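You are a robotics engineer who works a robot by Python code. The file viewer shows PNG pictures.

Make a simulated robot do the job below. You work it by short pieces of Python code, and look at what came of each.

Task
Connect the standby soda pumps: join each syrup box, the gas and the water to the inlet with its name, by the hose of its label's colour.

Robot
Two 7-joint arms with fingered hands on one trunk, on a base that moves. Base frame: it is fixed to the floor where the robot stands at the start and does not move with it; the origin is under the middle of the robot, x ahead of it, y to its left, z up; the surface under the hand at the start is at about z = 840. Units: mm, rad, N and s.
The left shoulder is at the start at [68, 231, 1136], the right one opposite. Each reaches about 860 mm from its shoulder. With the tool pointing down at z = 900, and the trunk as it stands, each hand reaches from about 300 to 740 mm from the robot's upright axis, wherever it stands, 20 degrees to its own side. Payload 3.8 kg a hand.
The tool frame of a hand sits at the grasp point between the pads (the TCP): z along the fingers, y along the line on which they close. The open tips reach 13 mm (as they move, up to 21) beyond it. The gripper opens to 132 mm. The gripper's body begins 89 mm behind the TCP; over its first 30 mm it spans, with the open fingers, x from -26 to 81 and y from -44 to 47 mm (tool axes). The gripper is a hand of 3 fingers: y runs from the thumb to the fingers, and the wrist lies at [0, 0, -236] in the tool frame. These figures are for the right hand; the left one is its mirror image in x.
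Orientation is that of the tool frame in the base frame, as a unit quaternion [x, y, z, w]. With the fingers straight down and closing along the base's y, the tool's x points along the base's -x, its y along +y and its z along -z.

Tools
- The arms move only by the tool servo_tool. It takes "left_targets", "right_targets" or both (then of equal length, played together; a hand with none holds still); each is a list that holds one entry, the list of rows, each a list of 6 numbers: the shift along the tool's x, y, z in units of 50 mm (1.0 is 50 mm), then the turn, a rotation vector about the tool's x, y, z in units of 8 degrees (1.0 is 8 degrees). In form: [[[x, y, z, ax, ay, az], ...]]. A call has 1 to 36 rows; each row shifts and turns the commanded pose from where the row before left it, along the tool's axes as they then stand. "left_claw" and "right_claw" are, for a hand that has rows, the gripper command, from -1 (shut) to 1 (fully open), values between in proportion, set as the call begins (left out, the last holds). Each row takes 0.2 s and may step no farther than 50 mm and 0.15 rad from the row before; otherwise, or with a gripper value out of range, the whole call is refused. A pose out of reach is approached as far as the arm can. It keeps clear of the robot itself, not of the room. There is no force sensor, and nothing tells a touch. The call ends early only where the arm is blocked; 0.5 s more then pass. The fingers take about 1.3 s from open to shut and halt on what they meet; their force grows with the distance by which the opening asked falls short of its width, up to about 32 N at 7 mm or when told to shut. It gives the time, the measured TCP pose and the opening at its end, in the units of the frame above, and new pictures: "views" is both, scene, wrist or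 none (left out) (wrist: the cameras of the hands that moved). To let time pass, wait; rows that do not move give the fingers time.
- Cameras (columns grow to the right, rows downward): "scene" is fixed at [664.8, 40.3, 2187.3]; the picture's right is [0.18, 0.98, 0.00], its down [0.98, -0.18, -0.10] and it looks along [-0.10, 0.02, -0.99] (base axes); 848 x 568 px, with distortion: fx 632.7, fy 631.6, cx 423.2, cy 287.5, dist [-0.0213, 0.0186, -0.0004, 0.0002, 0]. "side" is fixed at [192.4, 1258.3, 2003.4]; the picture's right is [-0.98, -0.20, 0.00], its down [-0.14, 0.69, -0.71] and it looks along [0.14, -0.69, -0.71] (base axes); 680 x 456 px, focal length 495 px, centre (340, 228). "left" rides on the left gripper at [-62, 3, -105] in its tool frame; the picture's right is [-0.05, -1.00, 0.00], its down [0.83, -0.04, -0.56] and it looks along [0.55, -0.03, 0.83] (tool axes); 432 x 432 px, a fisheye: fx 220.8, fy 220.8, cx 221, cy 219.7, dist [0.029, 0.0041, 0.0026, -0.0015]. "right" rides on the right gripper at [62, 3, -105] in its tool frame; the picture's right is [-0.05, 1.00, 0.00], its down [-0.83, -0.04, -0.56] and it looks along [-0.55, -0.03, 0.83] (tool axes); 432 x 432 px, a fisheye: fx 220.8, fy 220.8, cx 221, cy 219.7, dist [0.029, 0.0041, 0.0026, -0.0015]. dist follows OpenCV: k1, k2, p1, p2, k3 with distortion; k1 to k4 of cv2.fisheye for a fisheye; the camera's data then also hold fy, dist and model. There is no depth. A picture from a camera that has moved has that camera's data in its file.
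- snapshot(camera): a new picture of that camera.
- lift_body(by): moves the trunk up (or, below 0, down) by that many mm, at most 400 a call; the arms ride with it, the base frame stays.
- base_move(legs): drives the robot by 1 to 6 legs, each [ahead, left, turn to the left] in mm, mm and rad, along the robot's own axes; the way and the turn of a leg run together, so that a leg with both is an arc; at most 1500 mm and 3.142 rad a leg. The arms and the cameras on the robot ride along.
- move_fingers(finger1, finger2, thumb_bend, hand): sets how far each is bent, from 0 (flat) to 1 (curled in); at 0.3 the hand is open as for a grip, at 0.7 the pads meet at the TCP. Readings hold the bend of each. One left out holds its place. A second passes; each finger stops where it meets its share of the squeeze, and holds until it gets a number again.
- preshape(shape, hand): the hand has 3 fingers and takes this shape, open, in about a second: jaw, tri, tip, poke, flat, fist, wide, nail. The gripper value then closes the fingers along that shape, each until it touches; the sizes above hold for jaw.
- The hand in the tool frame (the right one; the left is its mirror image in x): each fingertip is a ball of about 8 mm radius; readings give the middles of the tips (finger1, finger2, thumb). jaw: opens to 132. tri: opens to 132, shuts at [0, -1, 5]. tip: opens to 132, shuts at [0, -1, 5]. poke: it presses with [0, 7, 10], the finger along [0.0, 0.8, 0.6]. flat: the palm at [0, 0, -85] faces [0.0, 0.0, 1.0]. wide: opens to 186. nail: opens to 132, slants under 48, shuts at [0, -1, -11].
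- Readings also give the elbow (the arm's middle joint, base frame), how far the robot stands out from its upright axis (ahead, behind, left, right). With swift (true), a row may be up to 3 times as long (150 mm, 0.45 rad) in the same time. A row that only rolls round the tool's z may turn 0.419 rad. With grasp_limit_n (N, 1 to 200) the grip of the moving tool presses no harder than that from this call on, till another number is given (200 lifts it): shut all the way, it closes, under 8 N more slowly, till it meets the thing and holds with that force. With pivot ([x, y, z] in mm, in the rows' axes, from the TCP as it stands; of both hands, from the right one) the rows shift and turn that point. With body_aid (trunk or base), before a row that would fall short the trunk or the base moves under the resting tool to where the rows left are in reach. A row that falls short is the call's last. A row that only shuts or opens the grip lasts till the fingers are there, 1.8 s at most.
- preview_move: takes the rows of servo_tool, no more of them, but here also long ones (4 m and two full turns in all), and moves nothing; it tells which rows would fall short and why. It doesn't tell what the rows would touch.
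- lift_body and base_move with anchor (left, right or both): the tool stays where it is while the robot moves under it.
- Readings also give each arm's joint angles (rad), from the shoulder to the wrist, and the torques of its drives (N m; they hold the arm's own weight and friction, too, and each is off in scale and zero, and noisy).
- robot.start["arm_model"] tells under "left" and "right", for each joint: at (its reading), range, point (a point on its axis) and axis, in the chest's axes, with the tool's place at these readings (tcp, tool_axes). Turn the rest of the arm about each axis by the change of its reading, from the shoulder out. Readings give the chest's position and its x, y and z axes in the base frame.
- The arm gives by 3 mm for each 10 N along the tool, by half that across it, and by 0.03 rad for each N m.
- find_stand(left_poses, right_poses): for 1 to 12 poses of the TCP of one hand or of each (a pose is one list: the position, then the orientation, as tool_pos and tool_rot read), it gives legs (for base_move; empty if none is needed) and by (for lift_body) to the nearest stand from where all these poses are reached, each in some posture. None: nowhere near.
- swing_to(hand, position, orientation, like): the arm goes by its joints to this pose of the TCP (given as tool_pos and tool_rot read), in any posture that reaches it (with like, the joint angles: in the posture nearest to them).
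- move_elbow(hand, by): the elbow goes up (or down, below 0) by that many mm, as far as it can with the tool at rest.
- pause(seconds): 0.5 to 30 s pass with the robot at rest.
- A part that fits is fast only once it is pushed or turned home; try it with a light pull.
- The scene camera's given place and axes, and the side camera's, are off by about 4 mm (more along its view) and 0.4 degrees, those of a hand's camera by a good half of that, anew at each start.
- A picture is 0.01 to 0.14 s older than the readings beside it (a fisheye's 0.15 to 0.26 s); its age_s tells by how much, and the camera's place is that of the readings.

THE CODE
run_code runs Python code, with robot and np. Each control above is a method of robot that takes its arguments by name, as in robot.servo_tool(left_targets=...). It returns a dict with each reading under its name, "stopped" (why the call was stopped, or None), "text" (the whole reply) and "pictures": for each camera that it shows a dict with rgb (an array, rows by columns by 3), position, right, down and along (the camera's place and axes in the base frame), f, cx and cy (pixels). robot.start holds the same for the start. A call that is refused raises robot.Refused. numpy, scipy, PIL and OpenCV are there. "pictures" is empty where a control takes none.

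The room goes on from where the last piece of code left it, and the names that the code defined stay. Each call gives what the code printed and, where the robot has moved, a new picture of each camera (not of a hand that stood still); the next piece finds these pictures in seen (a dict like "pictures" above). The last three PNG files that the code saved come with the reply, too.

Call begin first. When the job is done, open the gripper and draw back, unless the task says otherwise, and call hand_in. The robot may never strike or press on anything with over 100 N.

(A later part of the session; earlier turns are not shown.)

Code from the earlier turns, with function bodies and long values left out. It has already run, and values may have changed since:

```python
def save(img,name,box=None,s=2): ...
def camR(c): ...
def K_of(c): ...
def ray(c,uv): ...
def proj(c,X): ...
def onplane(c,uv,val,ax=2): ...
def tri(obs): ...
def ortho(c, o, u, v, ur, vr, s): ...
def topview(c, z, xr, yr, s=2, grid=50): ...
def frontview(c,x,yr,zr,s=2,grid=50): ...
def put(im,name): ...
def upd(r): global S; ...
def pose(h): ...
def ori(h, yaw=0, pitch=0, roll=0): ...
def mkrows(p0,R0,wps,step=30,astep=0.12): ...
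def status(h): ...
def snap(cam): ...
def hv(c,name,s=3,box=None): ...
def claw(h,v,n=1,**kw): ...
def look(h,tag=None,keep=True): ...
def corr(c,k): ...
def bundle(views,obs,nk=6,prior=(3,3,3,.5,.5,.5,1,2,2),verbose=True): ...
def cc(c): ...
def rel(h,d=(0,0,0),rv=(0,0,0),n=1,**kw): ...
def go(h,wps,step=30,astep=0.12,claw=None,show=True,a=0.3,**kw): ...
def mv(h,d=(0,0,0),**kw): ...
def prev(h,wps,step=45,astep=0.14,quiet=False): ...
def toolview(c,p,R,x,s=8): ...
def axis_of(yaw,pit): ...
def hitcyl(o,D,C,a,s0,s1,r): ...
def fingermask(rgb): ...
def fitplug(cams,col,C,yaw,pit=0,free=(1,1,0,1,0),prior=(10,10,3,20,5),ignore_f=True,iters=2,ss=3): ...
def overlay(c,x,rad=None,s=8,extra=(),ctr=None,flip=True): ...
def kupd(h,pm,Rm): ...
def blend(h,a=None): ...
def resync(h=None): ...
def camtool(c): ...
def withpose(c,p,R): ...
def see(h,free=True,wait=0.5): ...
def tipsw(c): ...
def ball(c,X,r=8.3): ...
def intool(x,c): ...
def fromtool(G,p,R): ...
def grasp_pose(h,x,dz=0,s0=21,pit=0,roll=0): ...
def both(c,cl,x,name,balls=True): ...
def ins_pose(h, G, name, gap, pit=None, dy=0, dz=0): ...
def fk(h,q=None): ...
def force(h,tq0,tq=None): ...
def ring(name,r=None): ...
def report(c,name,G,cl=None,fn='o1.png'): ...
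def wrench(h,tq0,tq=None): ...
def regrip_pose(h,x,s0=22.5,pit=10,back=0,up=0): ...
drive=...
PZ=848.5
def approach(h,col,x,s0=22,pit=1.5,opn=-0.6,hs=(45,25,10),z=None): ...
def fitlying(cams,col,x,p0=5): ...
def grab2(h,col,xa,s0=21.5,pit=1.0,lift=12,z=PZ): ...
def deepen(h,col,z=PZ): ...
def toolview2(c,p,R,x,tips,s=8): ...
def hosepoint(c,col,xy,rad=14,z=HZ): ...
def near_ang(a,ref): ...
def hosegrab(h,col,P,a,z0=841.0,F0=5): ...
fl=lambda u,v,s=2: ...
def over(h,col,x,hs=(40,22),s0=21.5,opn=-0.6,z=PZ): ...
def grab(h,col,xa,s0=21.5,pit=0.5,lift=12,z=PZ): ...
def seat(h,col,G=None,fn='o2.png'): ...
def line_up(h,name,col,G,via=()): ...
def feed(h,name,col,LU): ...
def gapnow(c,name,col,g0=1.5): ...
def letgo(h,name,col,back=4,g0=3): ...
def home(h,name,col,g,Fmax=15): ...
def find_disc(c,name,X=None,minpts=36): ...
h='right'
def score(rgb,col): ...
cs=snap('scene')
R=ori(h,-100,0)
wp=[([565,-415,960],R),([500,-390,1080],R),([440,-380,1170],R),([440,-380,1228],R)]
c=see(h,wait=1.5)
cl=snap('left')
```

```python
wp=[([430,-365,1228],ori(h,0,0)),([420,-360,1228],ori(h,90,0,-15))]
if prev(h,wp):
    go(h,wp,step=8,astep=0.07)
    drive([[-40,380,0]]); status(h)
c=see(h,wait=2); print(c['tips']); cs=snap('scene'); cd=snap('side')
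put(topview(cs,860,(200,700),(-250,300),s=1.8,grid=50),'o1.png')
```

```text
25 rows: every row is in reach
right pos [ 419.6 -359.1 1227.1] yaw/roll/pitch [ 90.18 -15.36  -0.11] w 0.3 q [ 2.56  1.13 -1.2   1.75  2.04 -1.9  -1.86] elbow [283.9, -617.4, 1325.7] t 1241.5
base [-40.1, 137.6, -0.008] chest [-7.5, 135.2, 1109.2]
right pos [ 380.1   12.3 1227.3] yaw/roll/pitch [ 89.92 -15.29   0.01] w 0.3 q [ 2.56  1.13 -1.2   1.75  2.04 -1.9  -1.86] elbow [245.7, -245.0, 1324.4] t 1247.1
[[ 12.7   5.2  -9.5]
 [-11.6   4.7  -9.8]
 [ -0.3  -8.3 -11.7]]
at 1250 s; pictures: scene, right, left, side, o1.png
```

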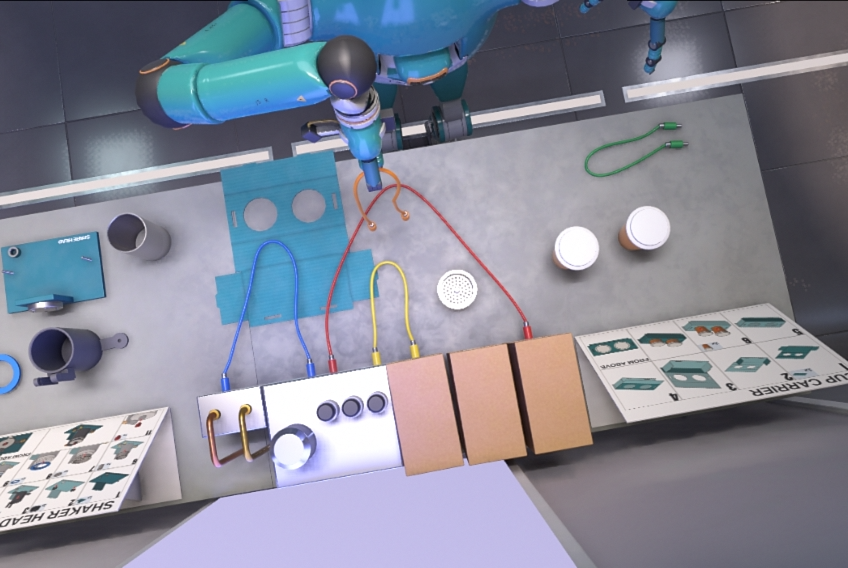

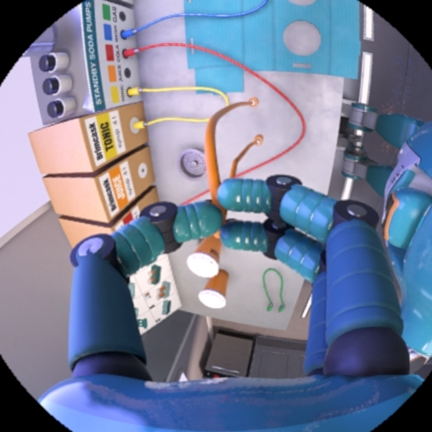

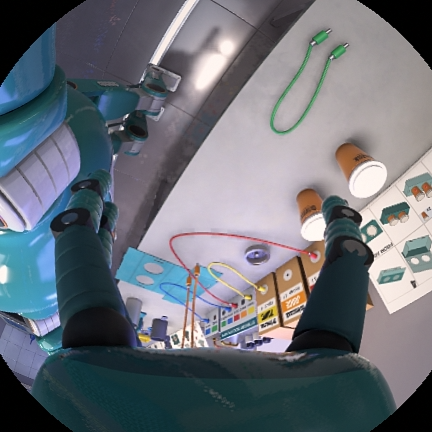

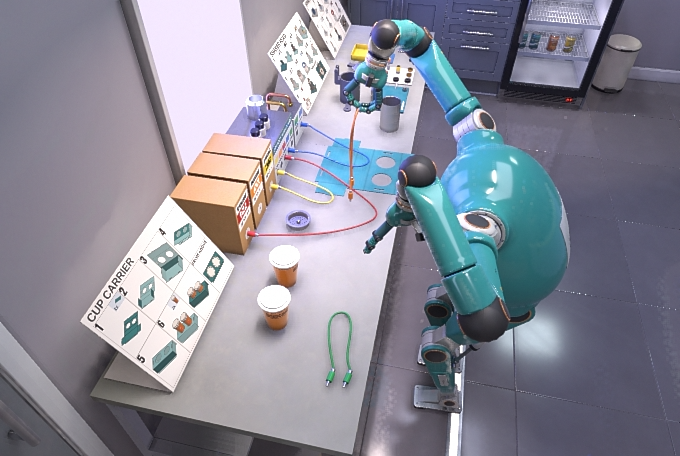

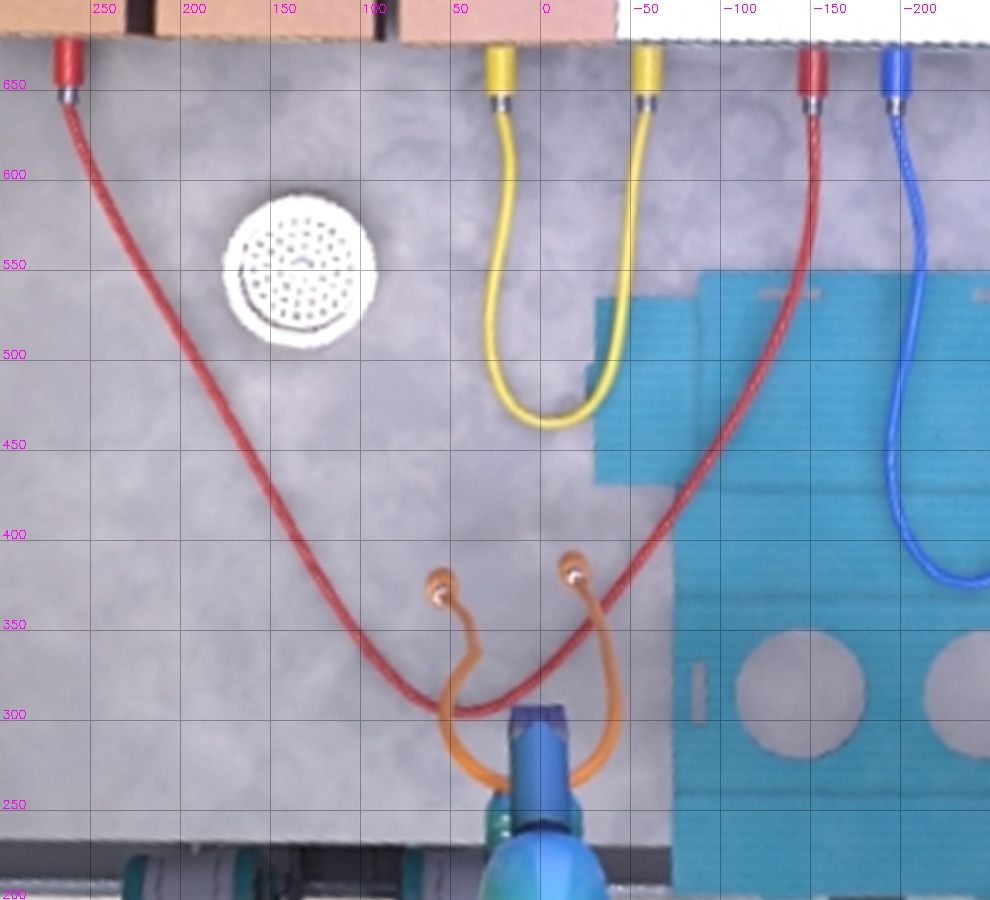

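```python
print(tri([(cs,(372,227)),(c,(255,102))]), tri([(cs,(406,216)),(c,(260,139))]))
R2=ori(h,90,0,-15)
wp=[([500,15,1226],R2),([582,15,1212],R2)]
if prev(h,wp): go(h,wp,step=7)
c=see(h,wait=3); print(c['tips']); cs=snap('scene')
put(topview(cs,880,(400,700),(-150,200),s=3,grid=50),'o1.png')
```

```text
(array([400.15, -17.43, 925.05]), [array([-0.7,  0.4]), array([0.3, 0.9])]) (array([390.57,  53.  , 918.2 ]), [array([-1.2,  1.3]), array([1.1, 1.6])])
5 rows: every row is in reach
right pos [ 581.9   13.7 1212.4] yaw/roll/pitch [ 90.   -15.11  -0.  ] w 0.3 q [ 2.48  0.77 -1.38  0.88  1.76 -1.81 -2.47] elbow [303.2, -142.4, 1301.4] t 1256.8
[[ 12.3   5.5 -10.1]
 [-11.6   4.7  -9.8]
 [ -0.3  -8.3 -11.7]]
at 1262 s; pictures: scene, right, side, o1.png
```

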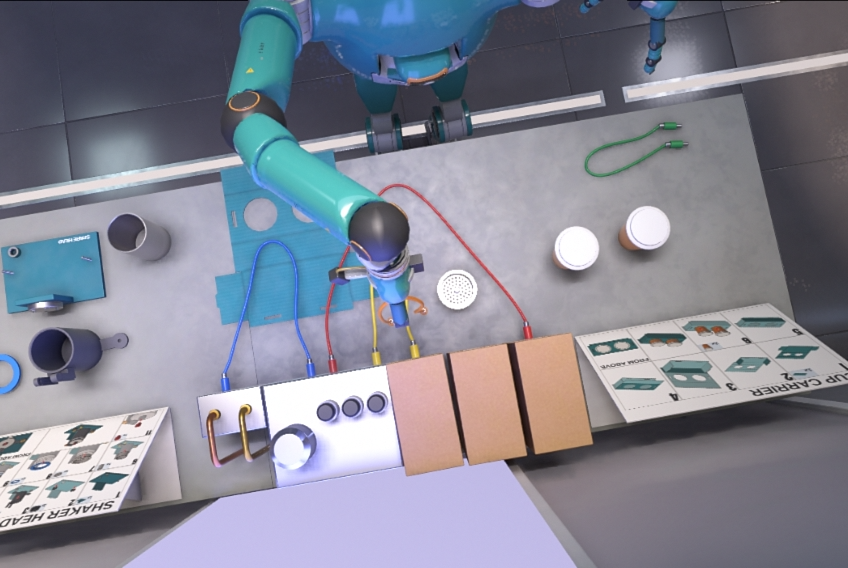

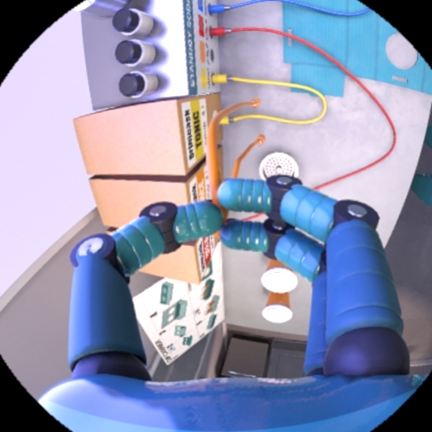

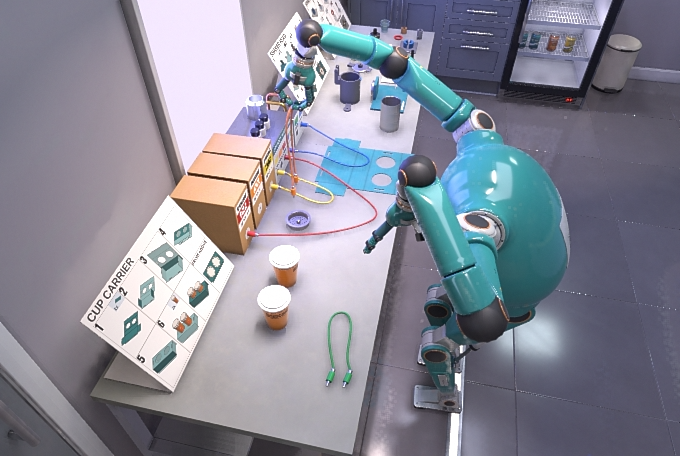

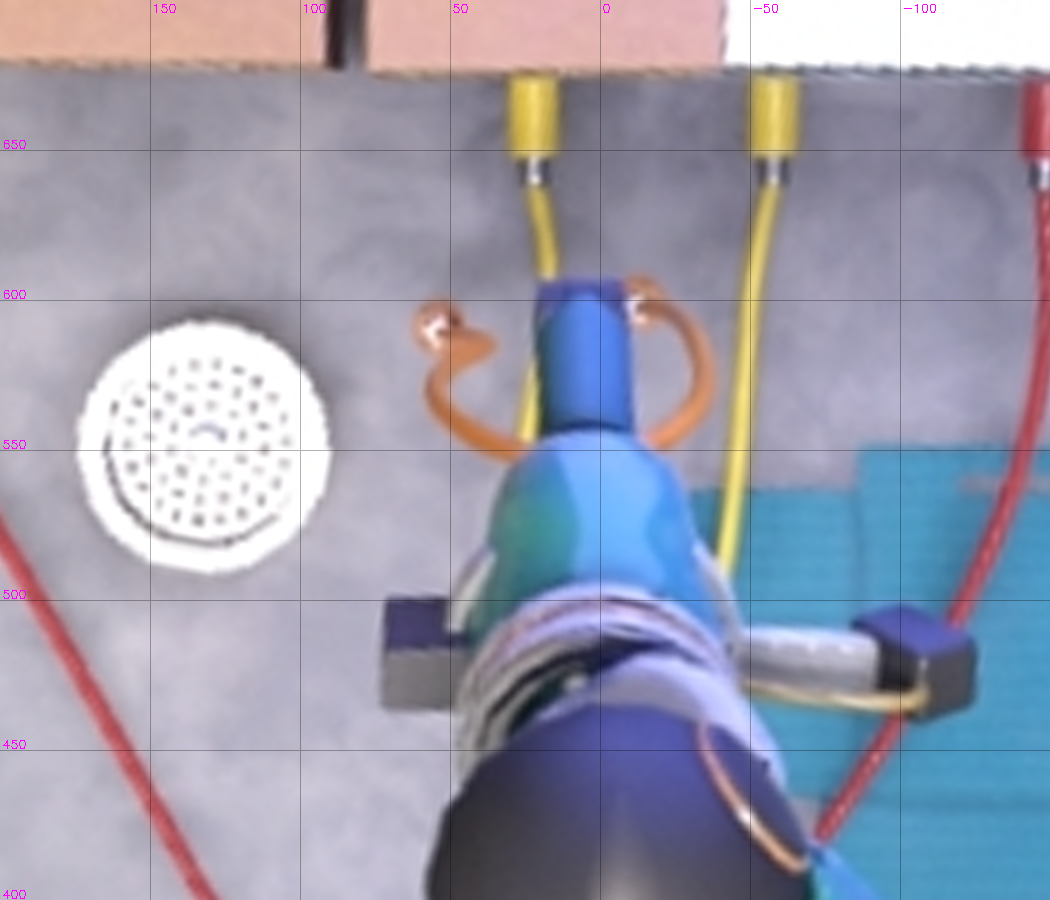

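```python
wp=[([590,15,1185],R2),([586,15,1168],R2),([555,15,1160],R2),([515,15,1142],R2),([465,15,1105],R2)]
if prev(h,wp): go(h,wp,step=5)
c=see(h); print(c['tips']); cs=snap('scene')
put(topview(cs,850,(400,700),(-150,200),s=3,grid=50),'o1.png')
```

```text
6 rows: every row is in reach
right pos [ 464.7   14.5 1103.1] yaw/roll/pitch [ 89.91 -14.54   0.09] w 0.3 q [ 2.35  1.11 -1.37  1.78  1.83 -1.62 -1.94] elbow [278.9, -252.3, 1273.8] t 1274.2
[[ 12.    5.5 -10.2]
 [-11.6   4.7  -9.8]
 [  0.4  -8.9 -11.1]]
at 1275 s; pictures: scene, right, side, o1.png
```

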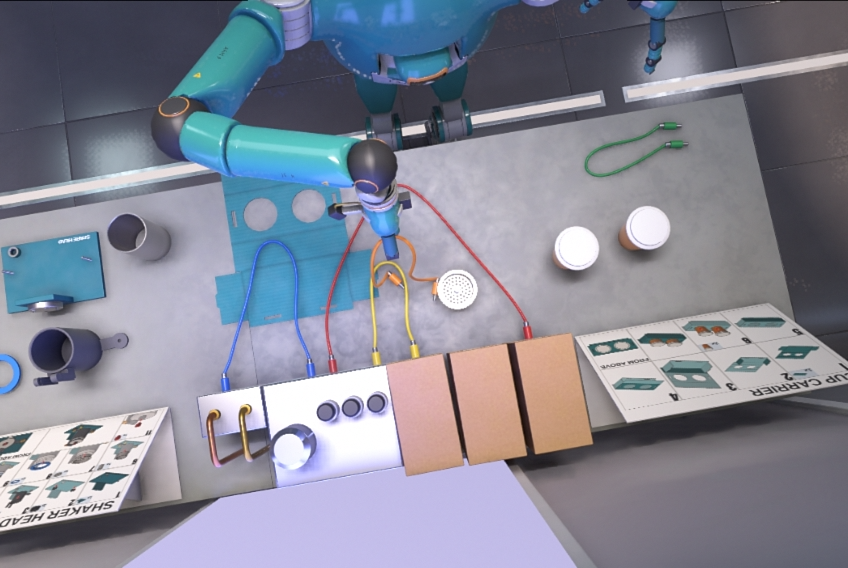

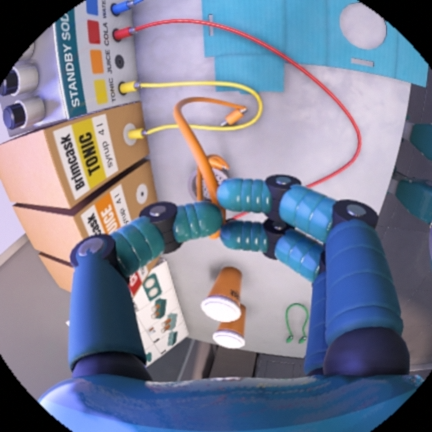

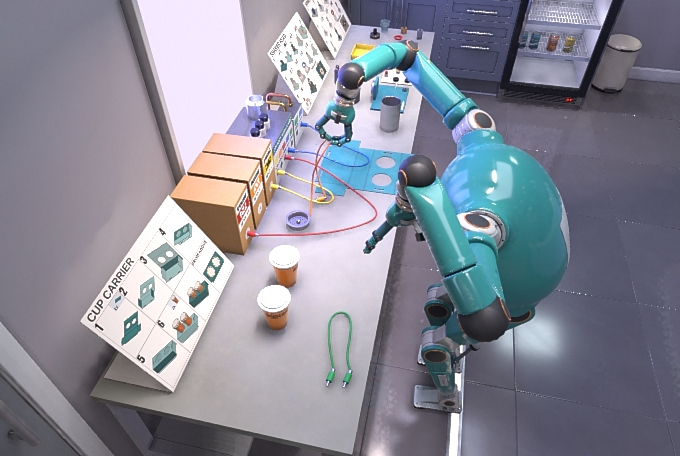

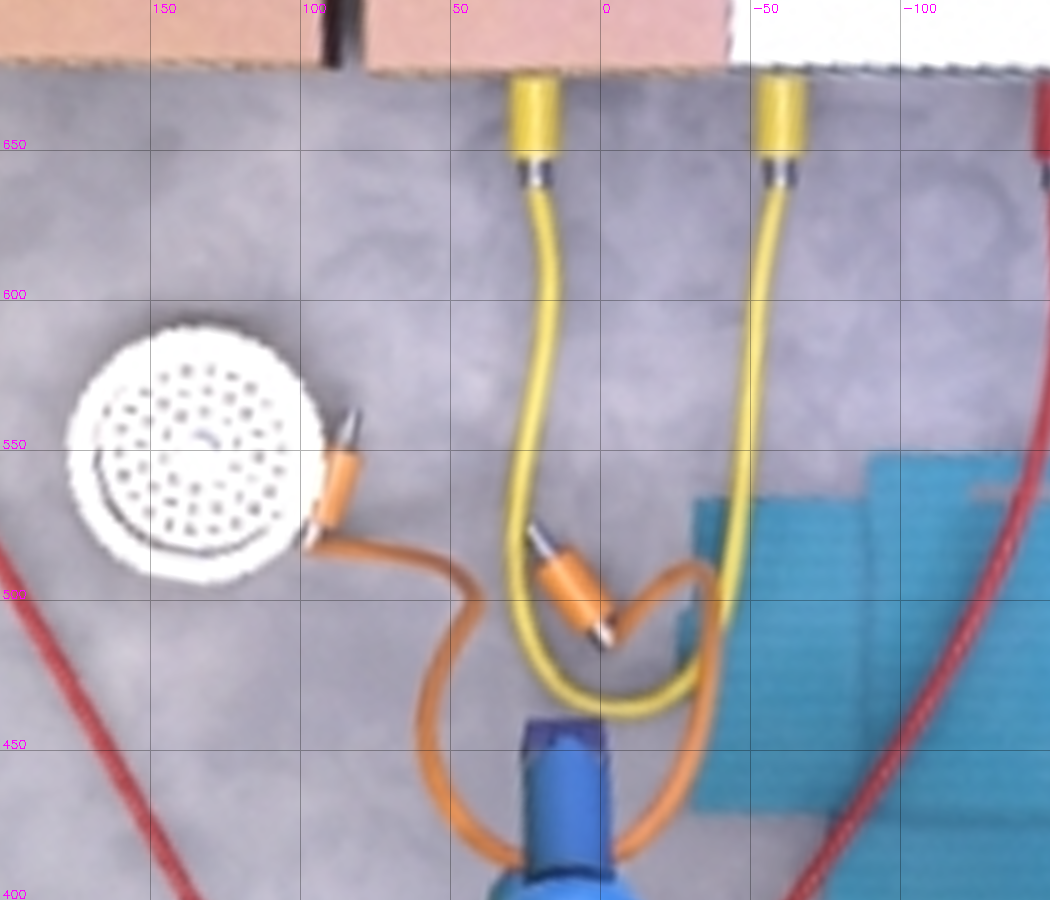

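```python
go(h,[([490,12,1150],R2),([510,8,1190],R2),([515,8,1215],R2)],step=6,show=False)
drive([[42,0,0.008]],anchor='right')
wp=[([620,6,1205],R2)]
if prev(h,wp): go(h,wp,step=6)
c=see(h,wait=3); print(c['tips']); cs=snap('scene')
put(topview(cs,880,(400,700),(-150,200),s=3,grid=50),'o1.png')
```

```text
base [5.6, 141.5, 0.004] chest [33.6, 136.3, 1111.5]
3 rows: every row is in reach
right pos [ 619.3    5.8 1206.1] yaw/roll/pitch [ 90.   -15.11  -0.  ] w 0.3 q [ 2.45  0.83 -1.39  0.98  1.77 -1.8  -2.44] elbow [343.4, -160.5, 1300.8] t 1287.4
[[ 12.    5.5 -10.2]
 [-11.6   4.7  -9.8]
 [  0.3  -9.  -12. ]]
at 1292 s; pictures: scene, right, left, side, o1.png
```

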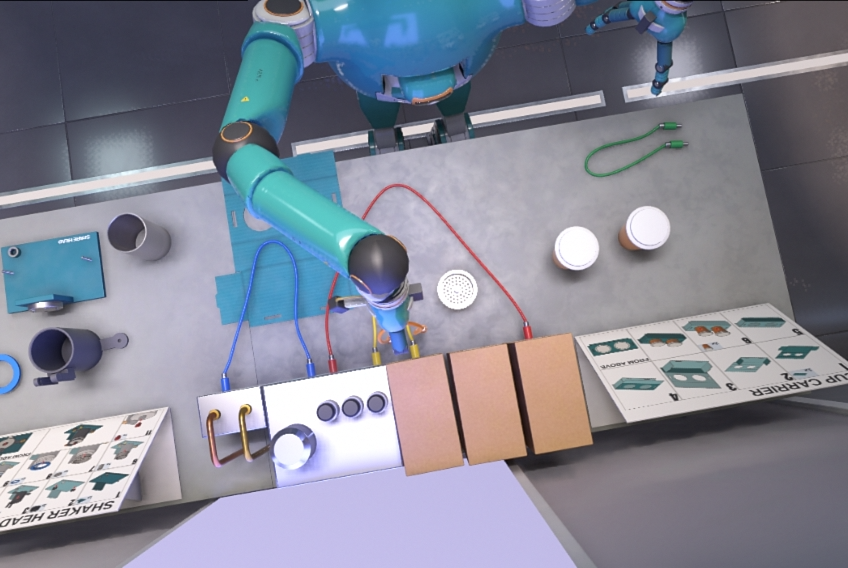

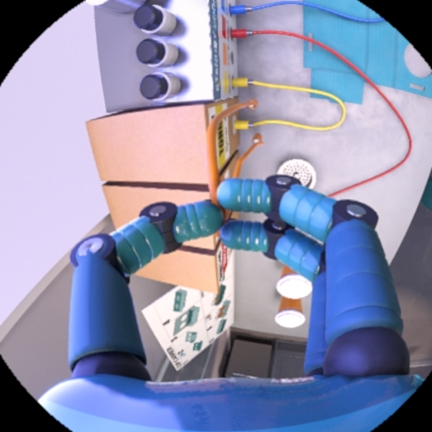

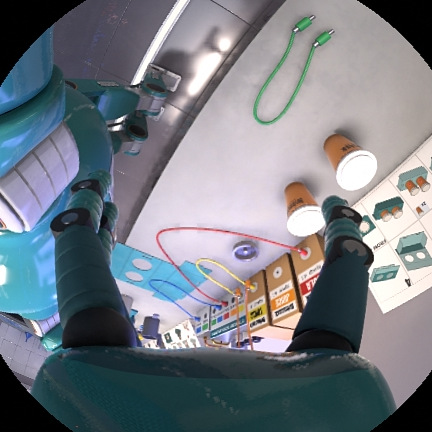

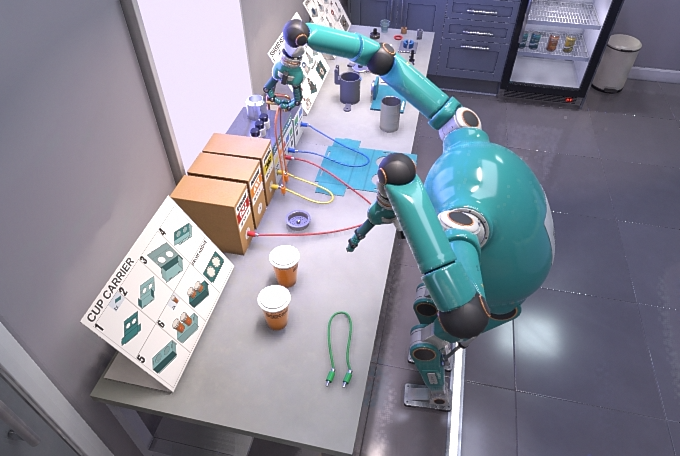

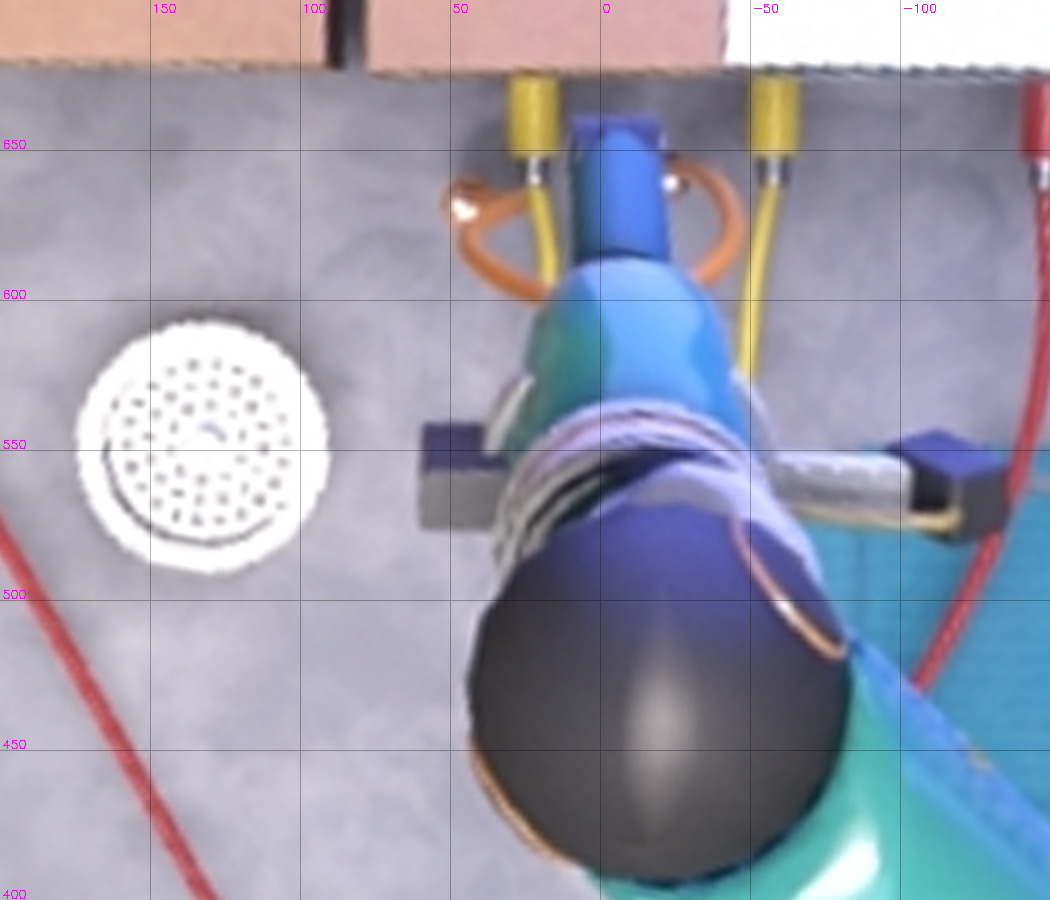

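```python
wp=[([624,6,1182],R2),([612,5,1165],R2),([592,3,1150],R2),([568,1,1125],R2),([548,0,1102],R2)]
if prev(h,wp): go(h,wp,step=4)
c=see(h); print(c['tips']); cs=snap('scene')
put(topview(cs,850,(400,700),(-150,200),s=3,grid=50),'o1.png')
put(topview(c,850,(400,700),(-150,200),s=3,grid=50),'o2.png')
```

```text
5 rows: every row is in reach
right pos [ 546.6   -1.5 1100.8] yaw/roll/pitch [ 89.75 -14.78   0.03] w 0.3 q [ 2.29  1.1  -1.36  1.65  1.78 -1.63 -2.07] elbow [332.5, -247.6, 1263.7] t 1304.2
[[ 12.    5.5 -10.2]
 [-11.6   4.7  -9.8]
 [  0.3  -9.  -12. ]]
at 1305 s; pictures: scene, right, side, o1.png, o2.png
```

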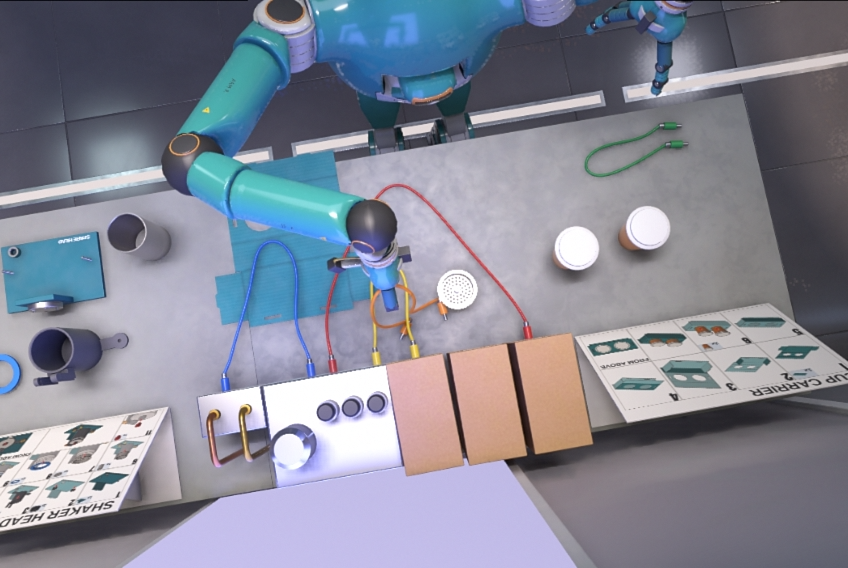

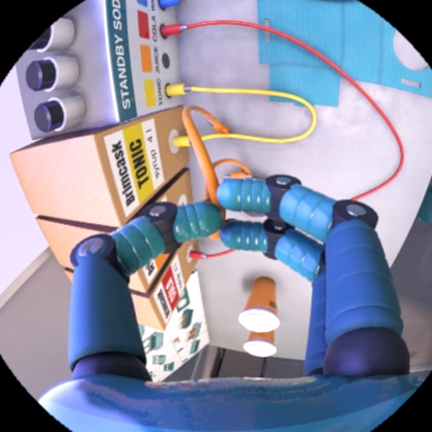

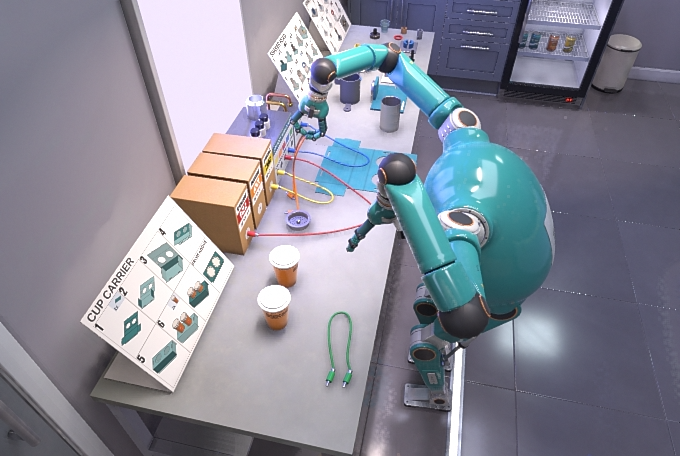

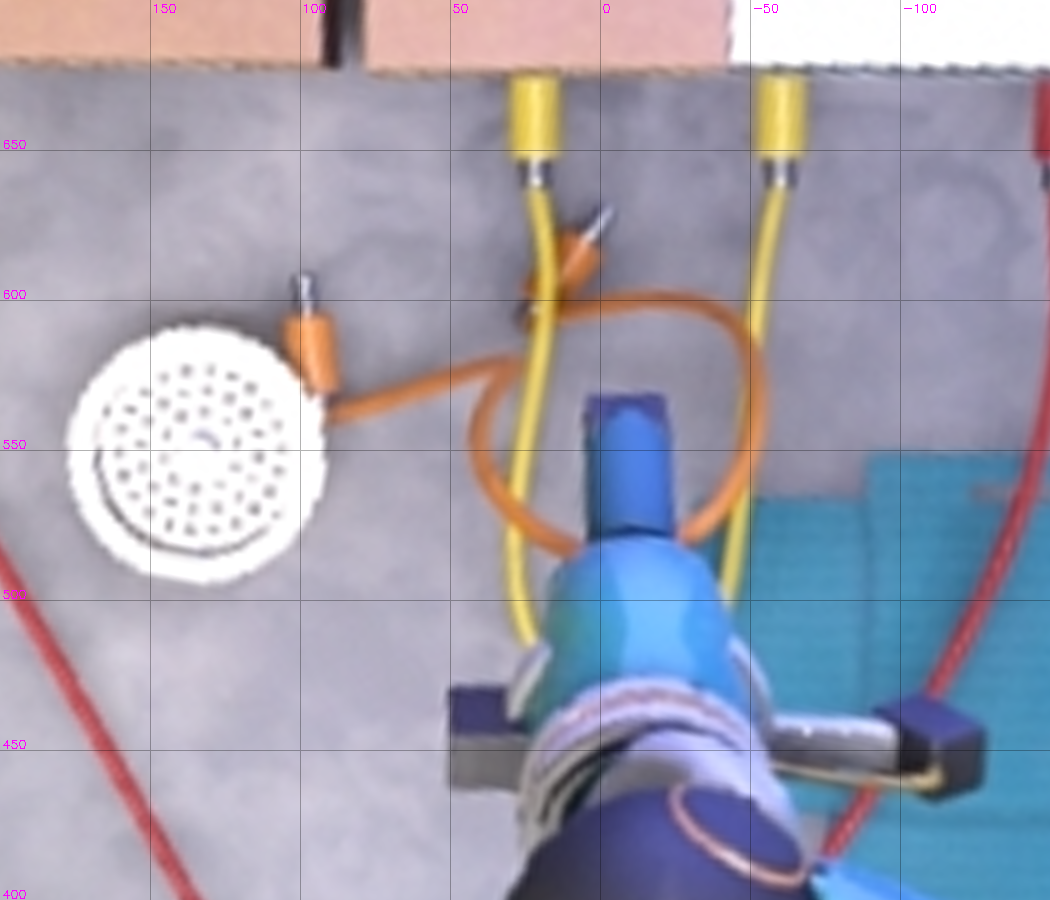

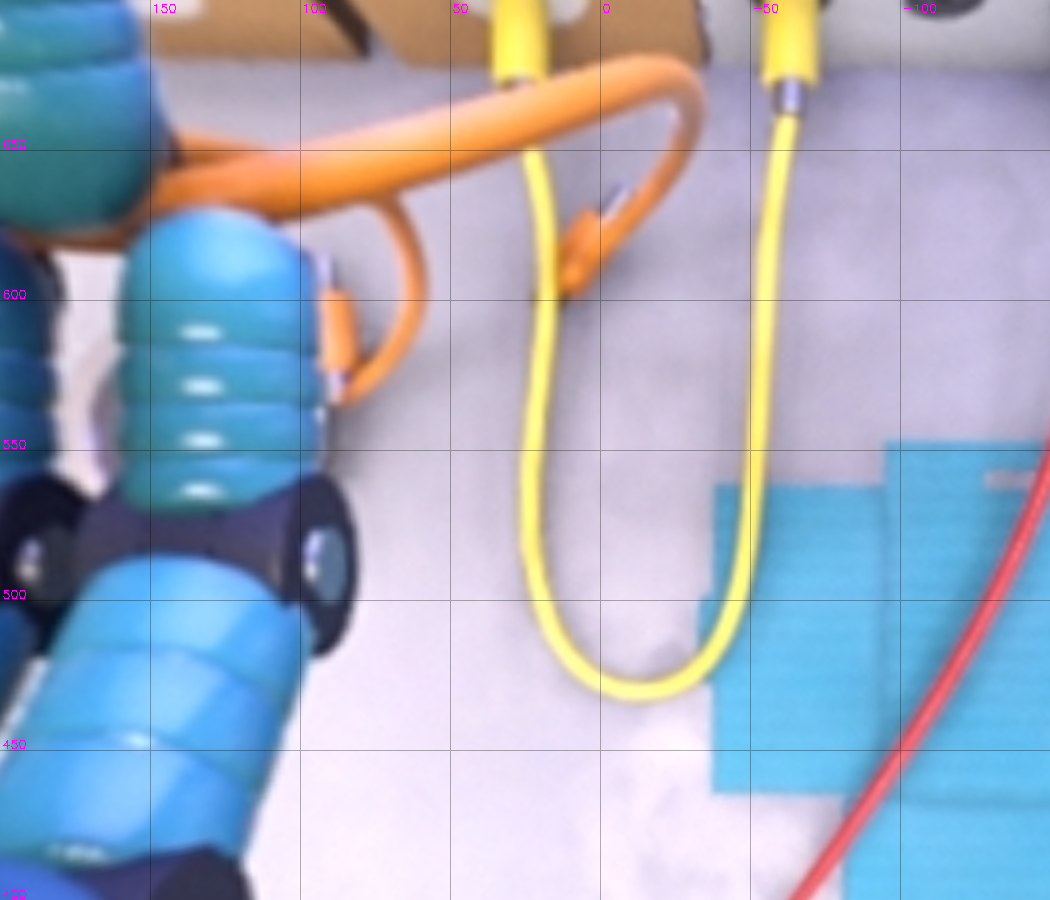

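```python
go(h,[([500,-30,1075],R2),([465,-50,1050],R2)],step=5,show=False)
drive([[-150,-30,0]],anchor='right')
wp=[([410,-65,995],R2)]
if prev(h,wp): go(h,wp,step=5)
c=see(h); print(c['tips']); cs=snap('scene')
put(topview(cs,850,(350,700),(-150,200),s=3,grid=50),'o1.png')
```

```text
base [-140.2, 107.3, 0.001] chest [-112.1, 105.9, 1109.6]
2 rows: every row is in reach
right pos [411.1 -63.7 996. ] yaw/roll/pitch [ 89.84 -15.19  -0.06] w 0.3 q [ 2.11  1.19 -1.43  1.81  1.64 -1.44 -2.04] elbow [182.9, -312.1, 1220.0] t 1317.7
[[ 12.    5.5 -10.2]
 [-11.6   4.7  -9.8]
 [  0.1  -8.6 -11.7]]
at 1318 s; pictures: scene, right, left, side, o1.png
```

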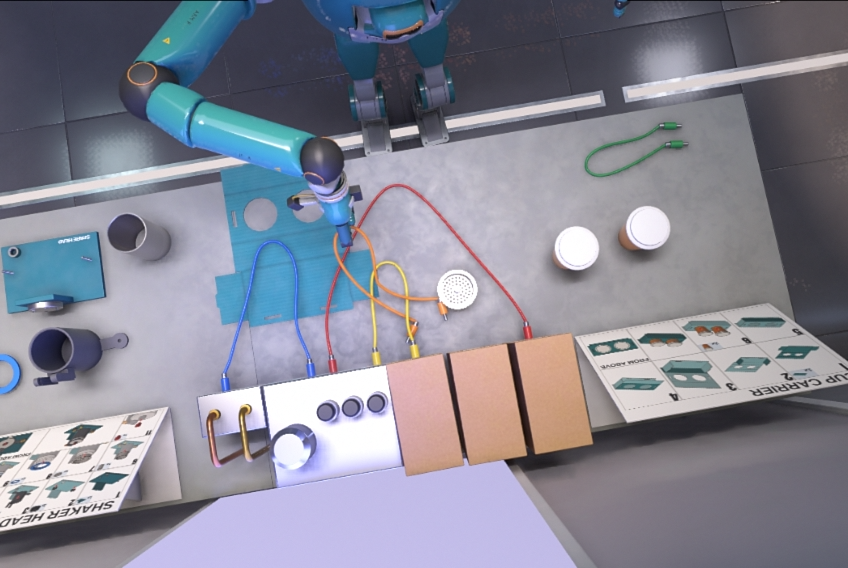

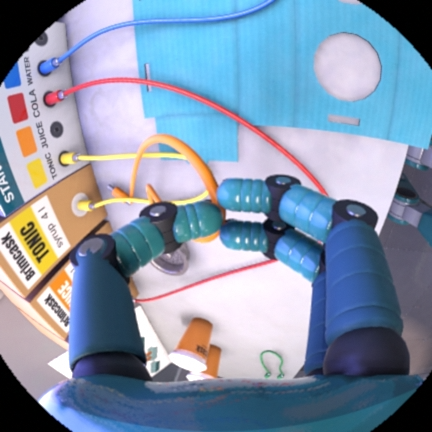

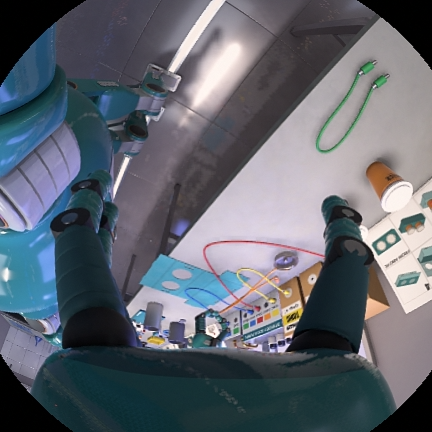

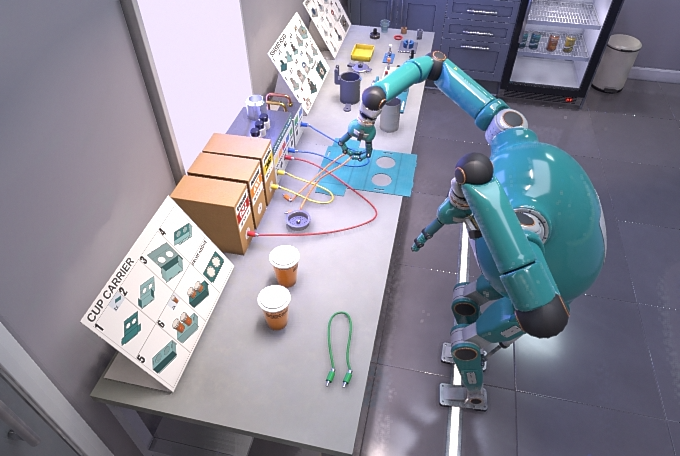

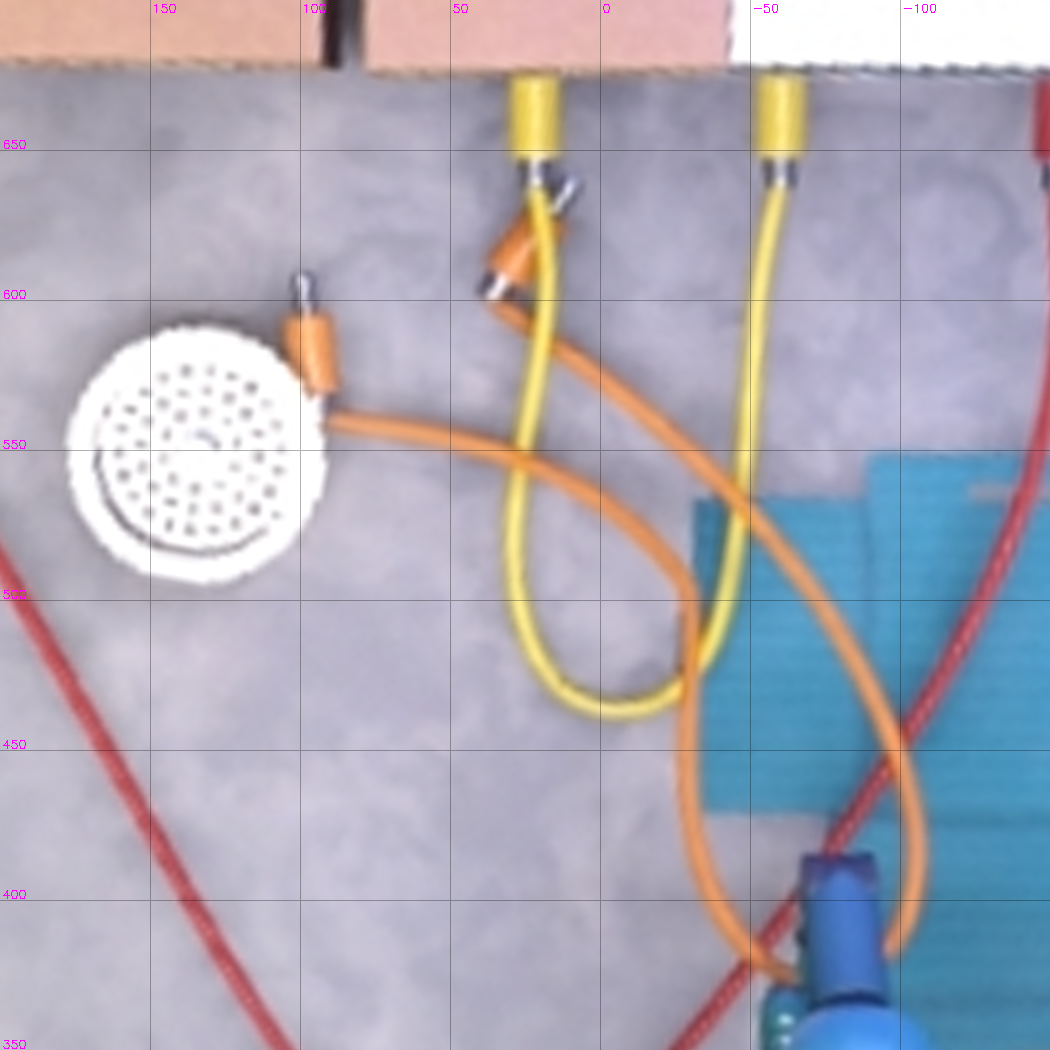

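```python
R2b=ori(h,95,0,-5)
wp=[([350,-70,940],R2),([305,-70,900],R2b)]
if prev(h,wp): go(h,wp,step=5)
c=see(h); print(c['tips']); cs=snap('scene')
put(topview(cs,850,(350,700),(-150,200),s=3,grid=50),'o1.png')
```

```text
4 rows: every row is in reach
right pos [304.1 -69.8 901.3] yaw/roll/pitch [95.01 -4.96  0.35] w 0.3 q [ 1.96  1.28 -1.5   2.13  1.63 -1.34 -1.95] elbow [166.6, -343.8, 1188.3] t 1324.7
[[ 12.    5.5 -10.2]
 [-11.6   4.7  -9.8]
 [ -0.4  -9.8 -10.9]]
at 1325 s; pictures: scene, right, side, o1.png
```

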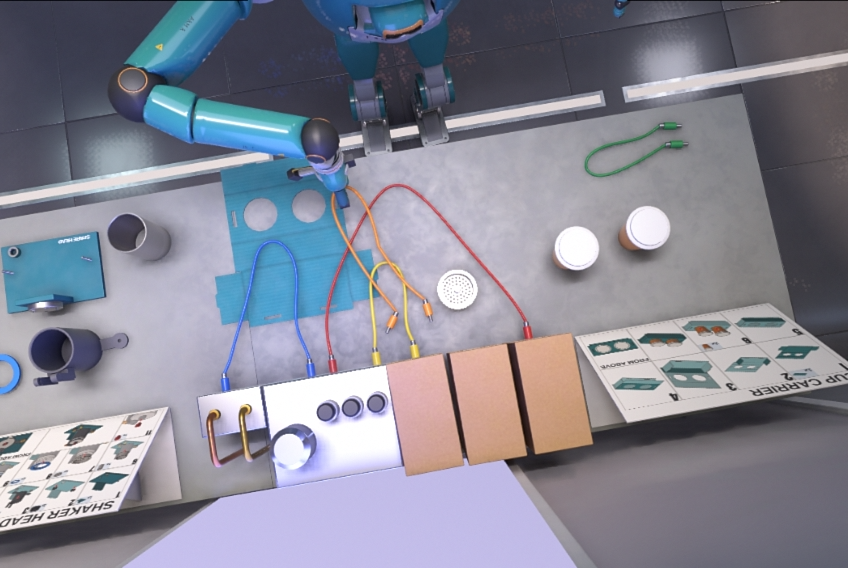

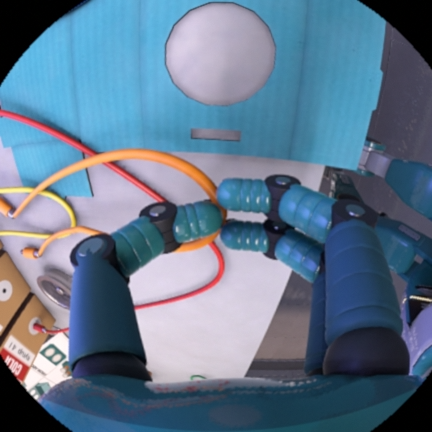

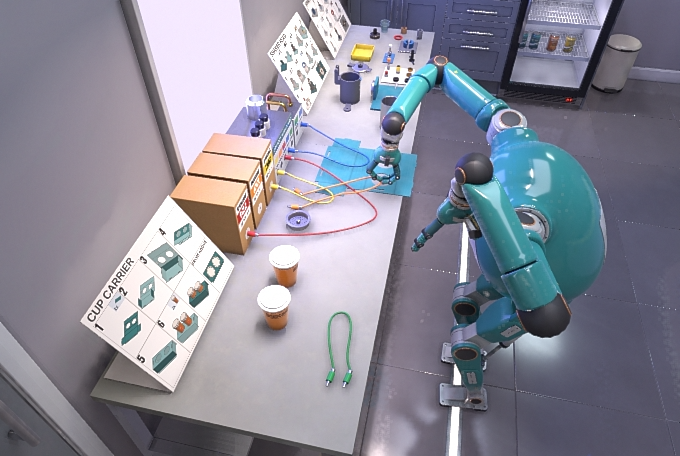

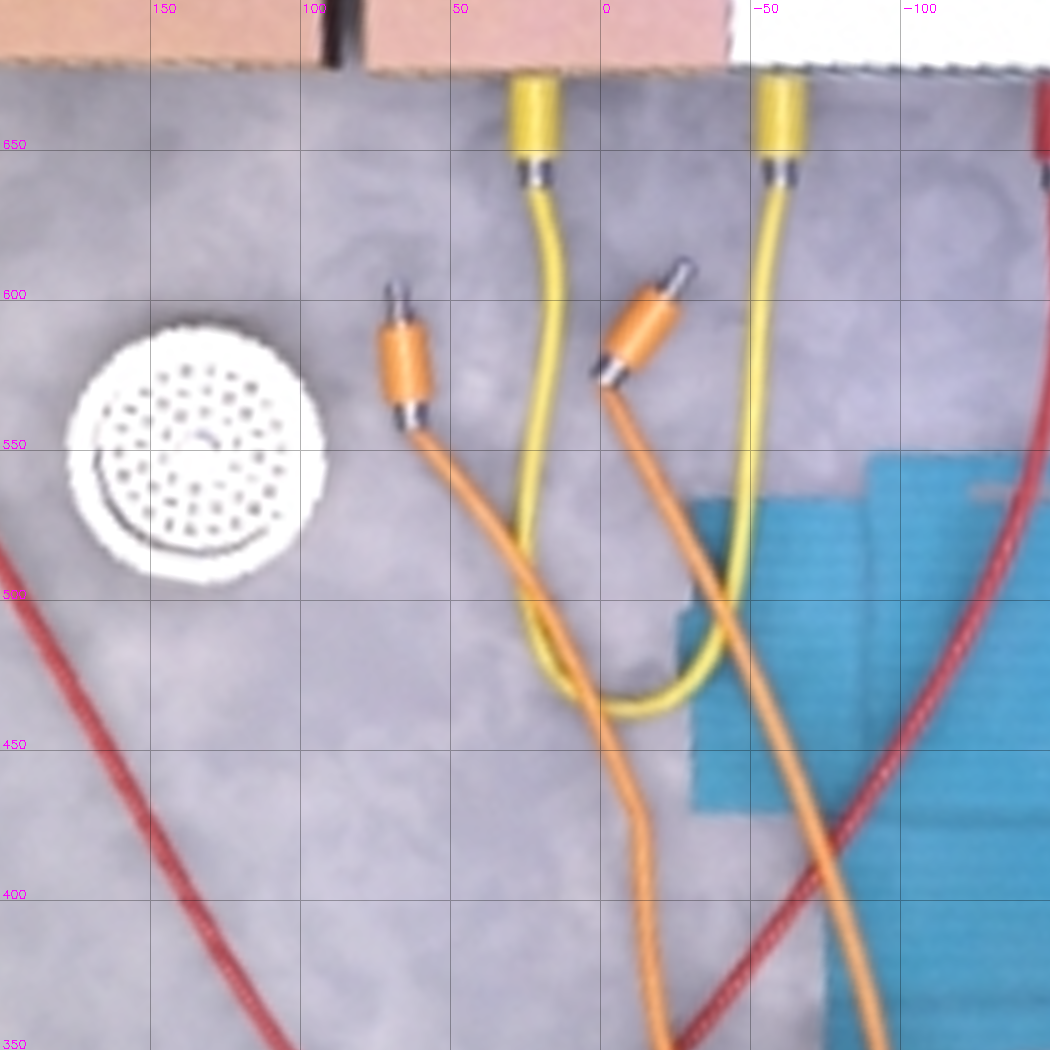

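```python
R3=ori(h,97,0,0)
wp=[([294,-62,875],R3),([290,-60,850],R3)]
if prev(h,wp):
    go(h,wp,step=5,show=False)
    claw(h,-0.66,n=4)
    mv(h,(0,0,20),step=6,show=False); mv(h,(15,0,70),step=15,show=False)
    go(h,[([350,-50,990],ori(h,80,0)),([420,-20,990],ori(h,0,0))],step=20,show=False)
    upd(robot.preshape(shape='jaw',hand=h)); claw(h,-0.65,n=3)
    drive([[140,-60,0]])
    go(h,[([570,-5,935],ori(h,-20,0))],step=15)
c=see(h); cs=snap('scene')
put(topview(c,PZ,(480,680),(-120,130),s=4,grid=10),'o1.png')
```

```text
2 rows: every row is in reach
right w 21.6 bend [0.69, 0.69, 0.52] tips [[12.4, 19.2, -11.1], [-12.4, 19.0, -10.9], [-0.6, -21.5, -12.5]]
right w 21.8 bend [0.64, 0.64, 0.63] tips [[12.8, 19.1, 4.2], [-12.1, 18.5, 4.7], [0.1, -19.2, 3.9]]
base [0.1, 46.7, -0.001] chest [28.6, 45.7, 1111.4]
right pos [568.4  -3.6 933.6] yaw/roll/pitch [-19.92  -0.25  -0.07] w 21.9 q [ 2.17  0.72 -1.65  1.31  1.92 -1.41 -0.23] elbow [385.0, -235.8, 1206.5] t 1344.0
at 1344 s; pictures: scene, right, left, side, o1.png
```

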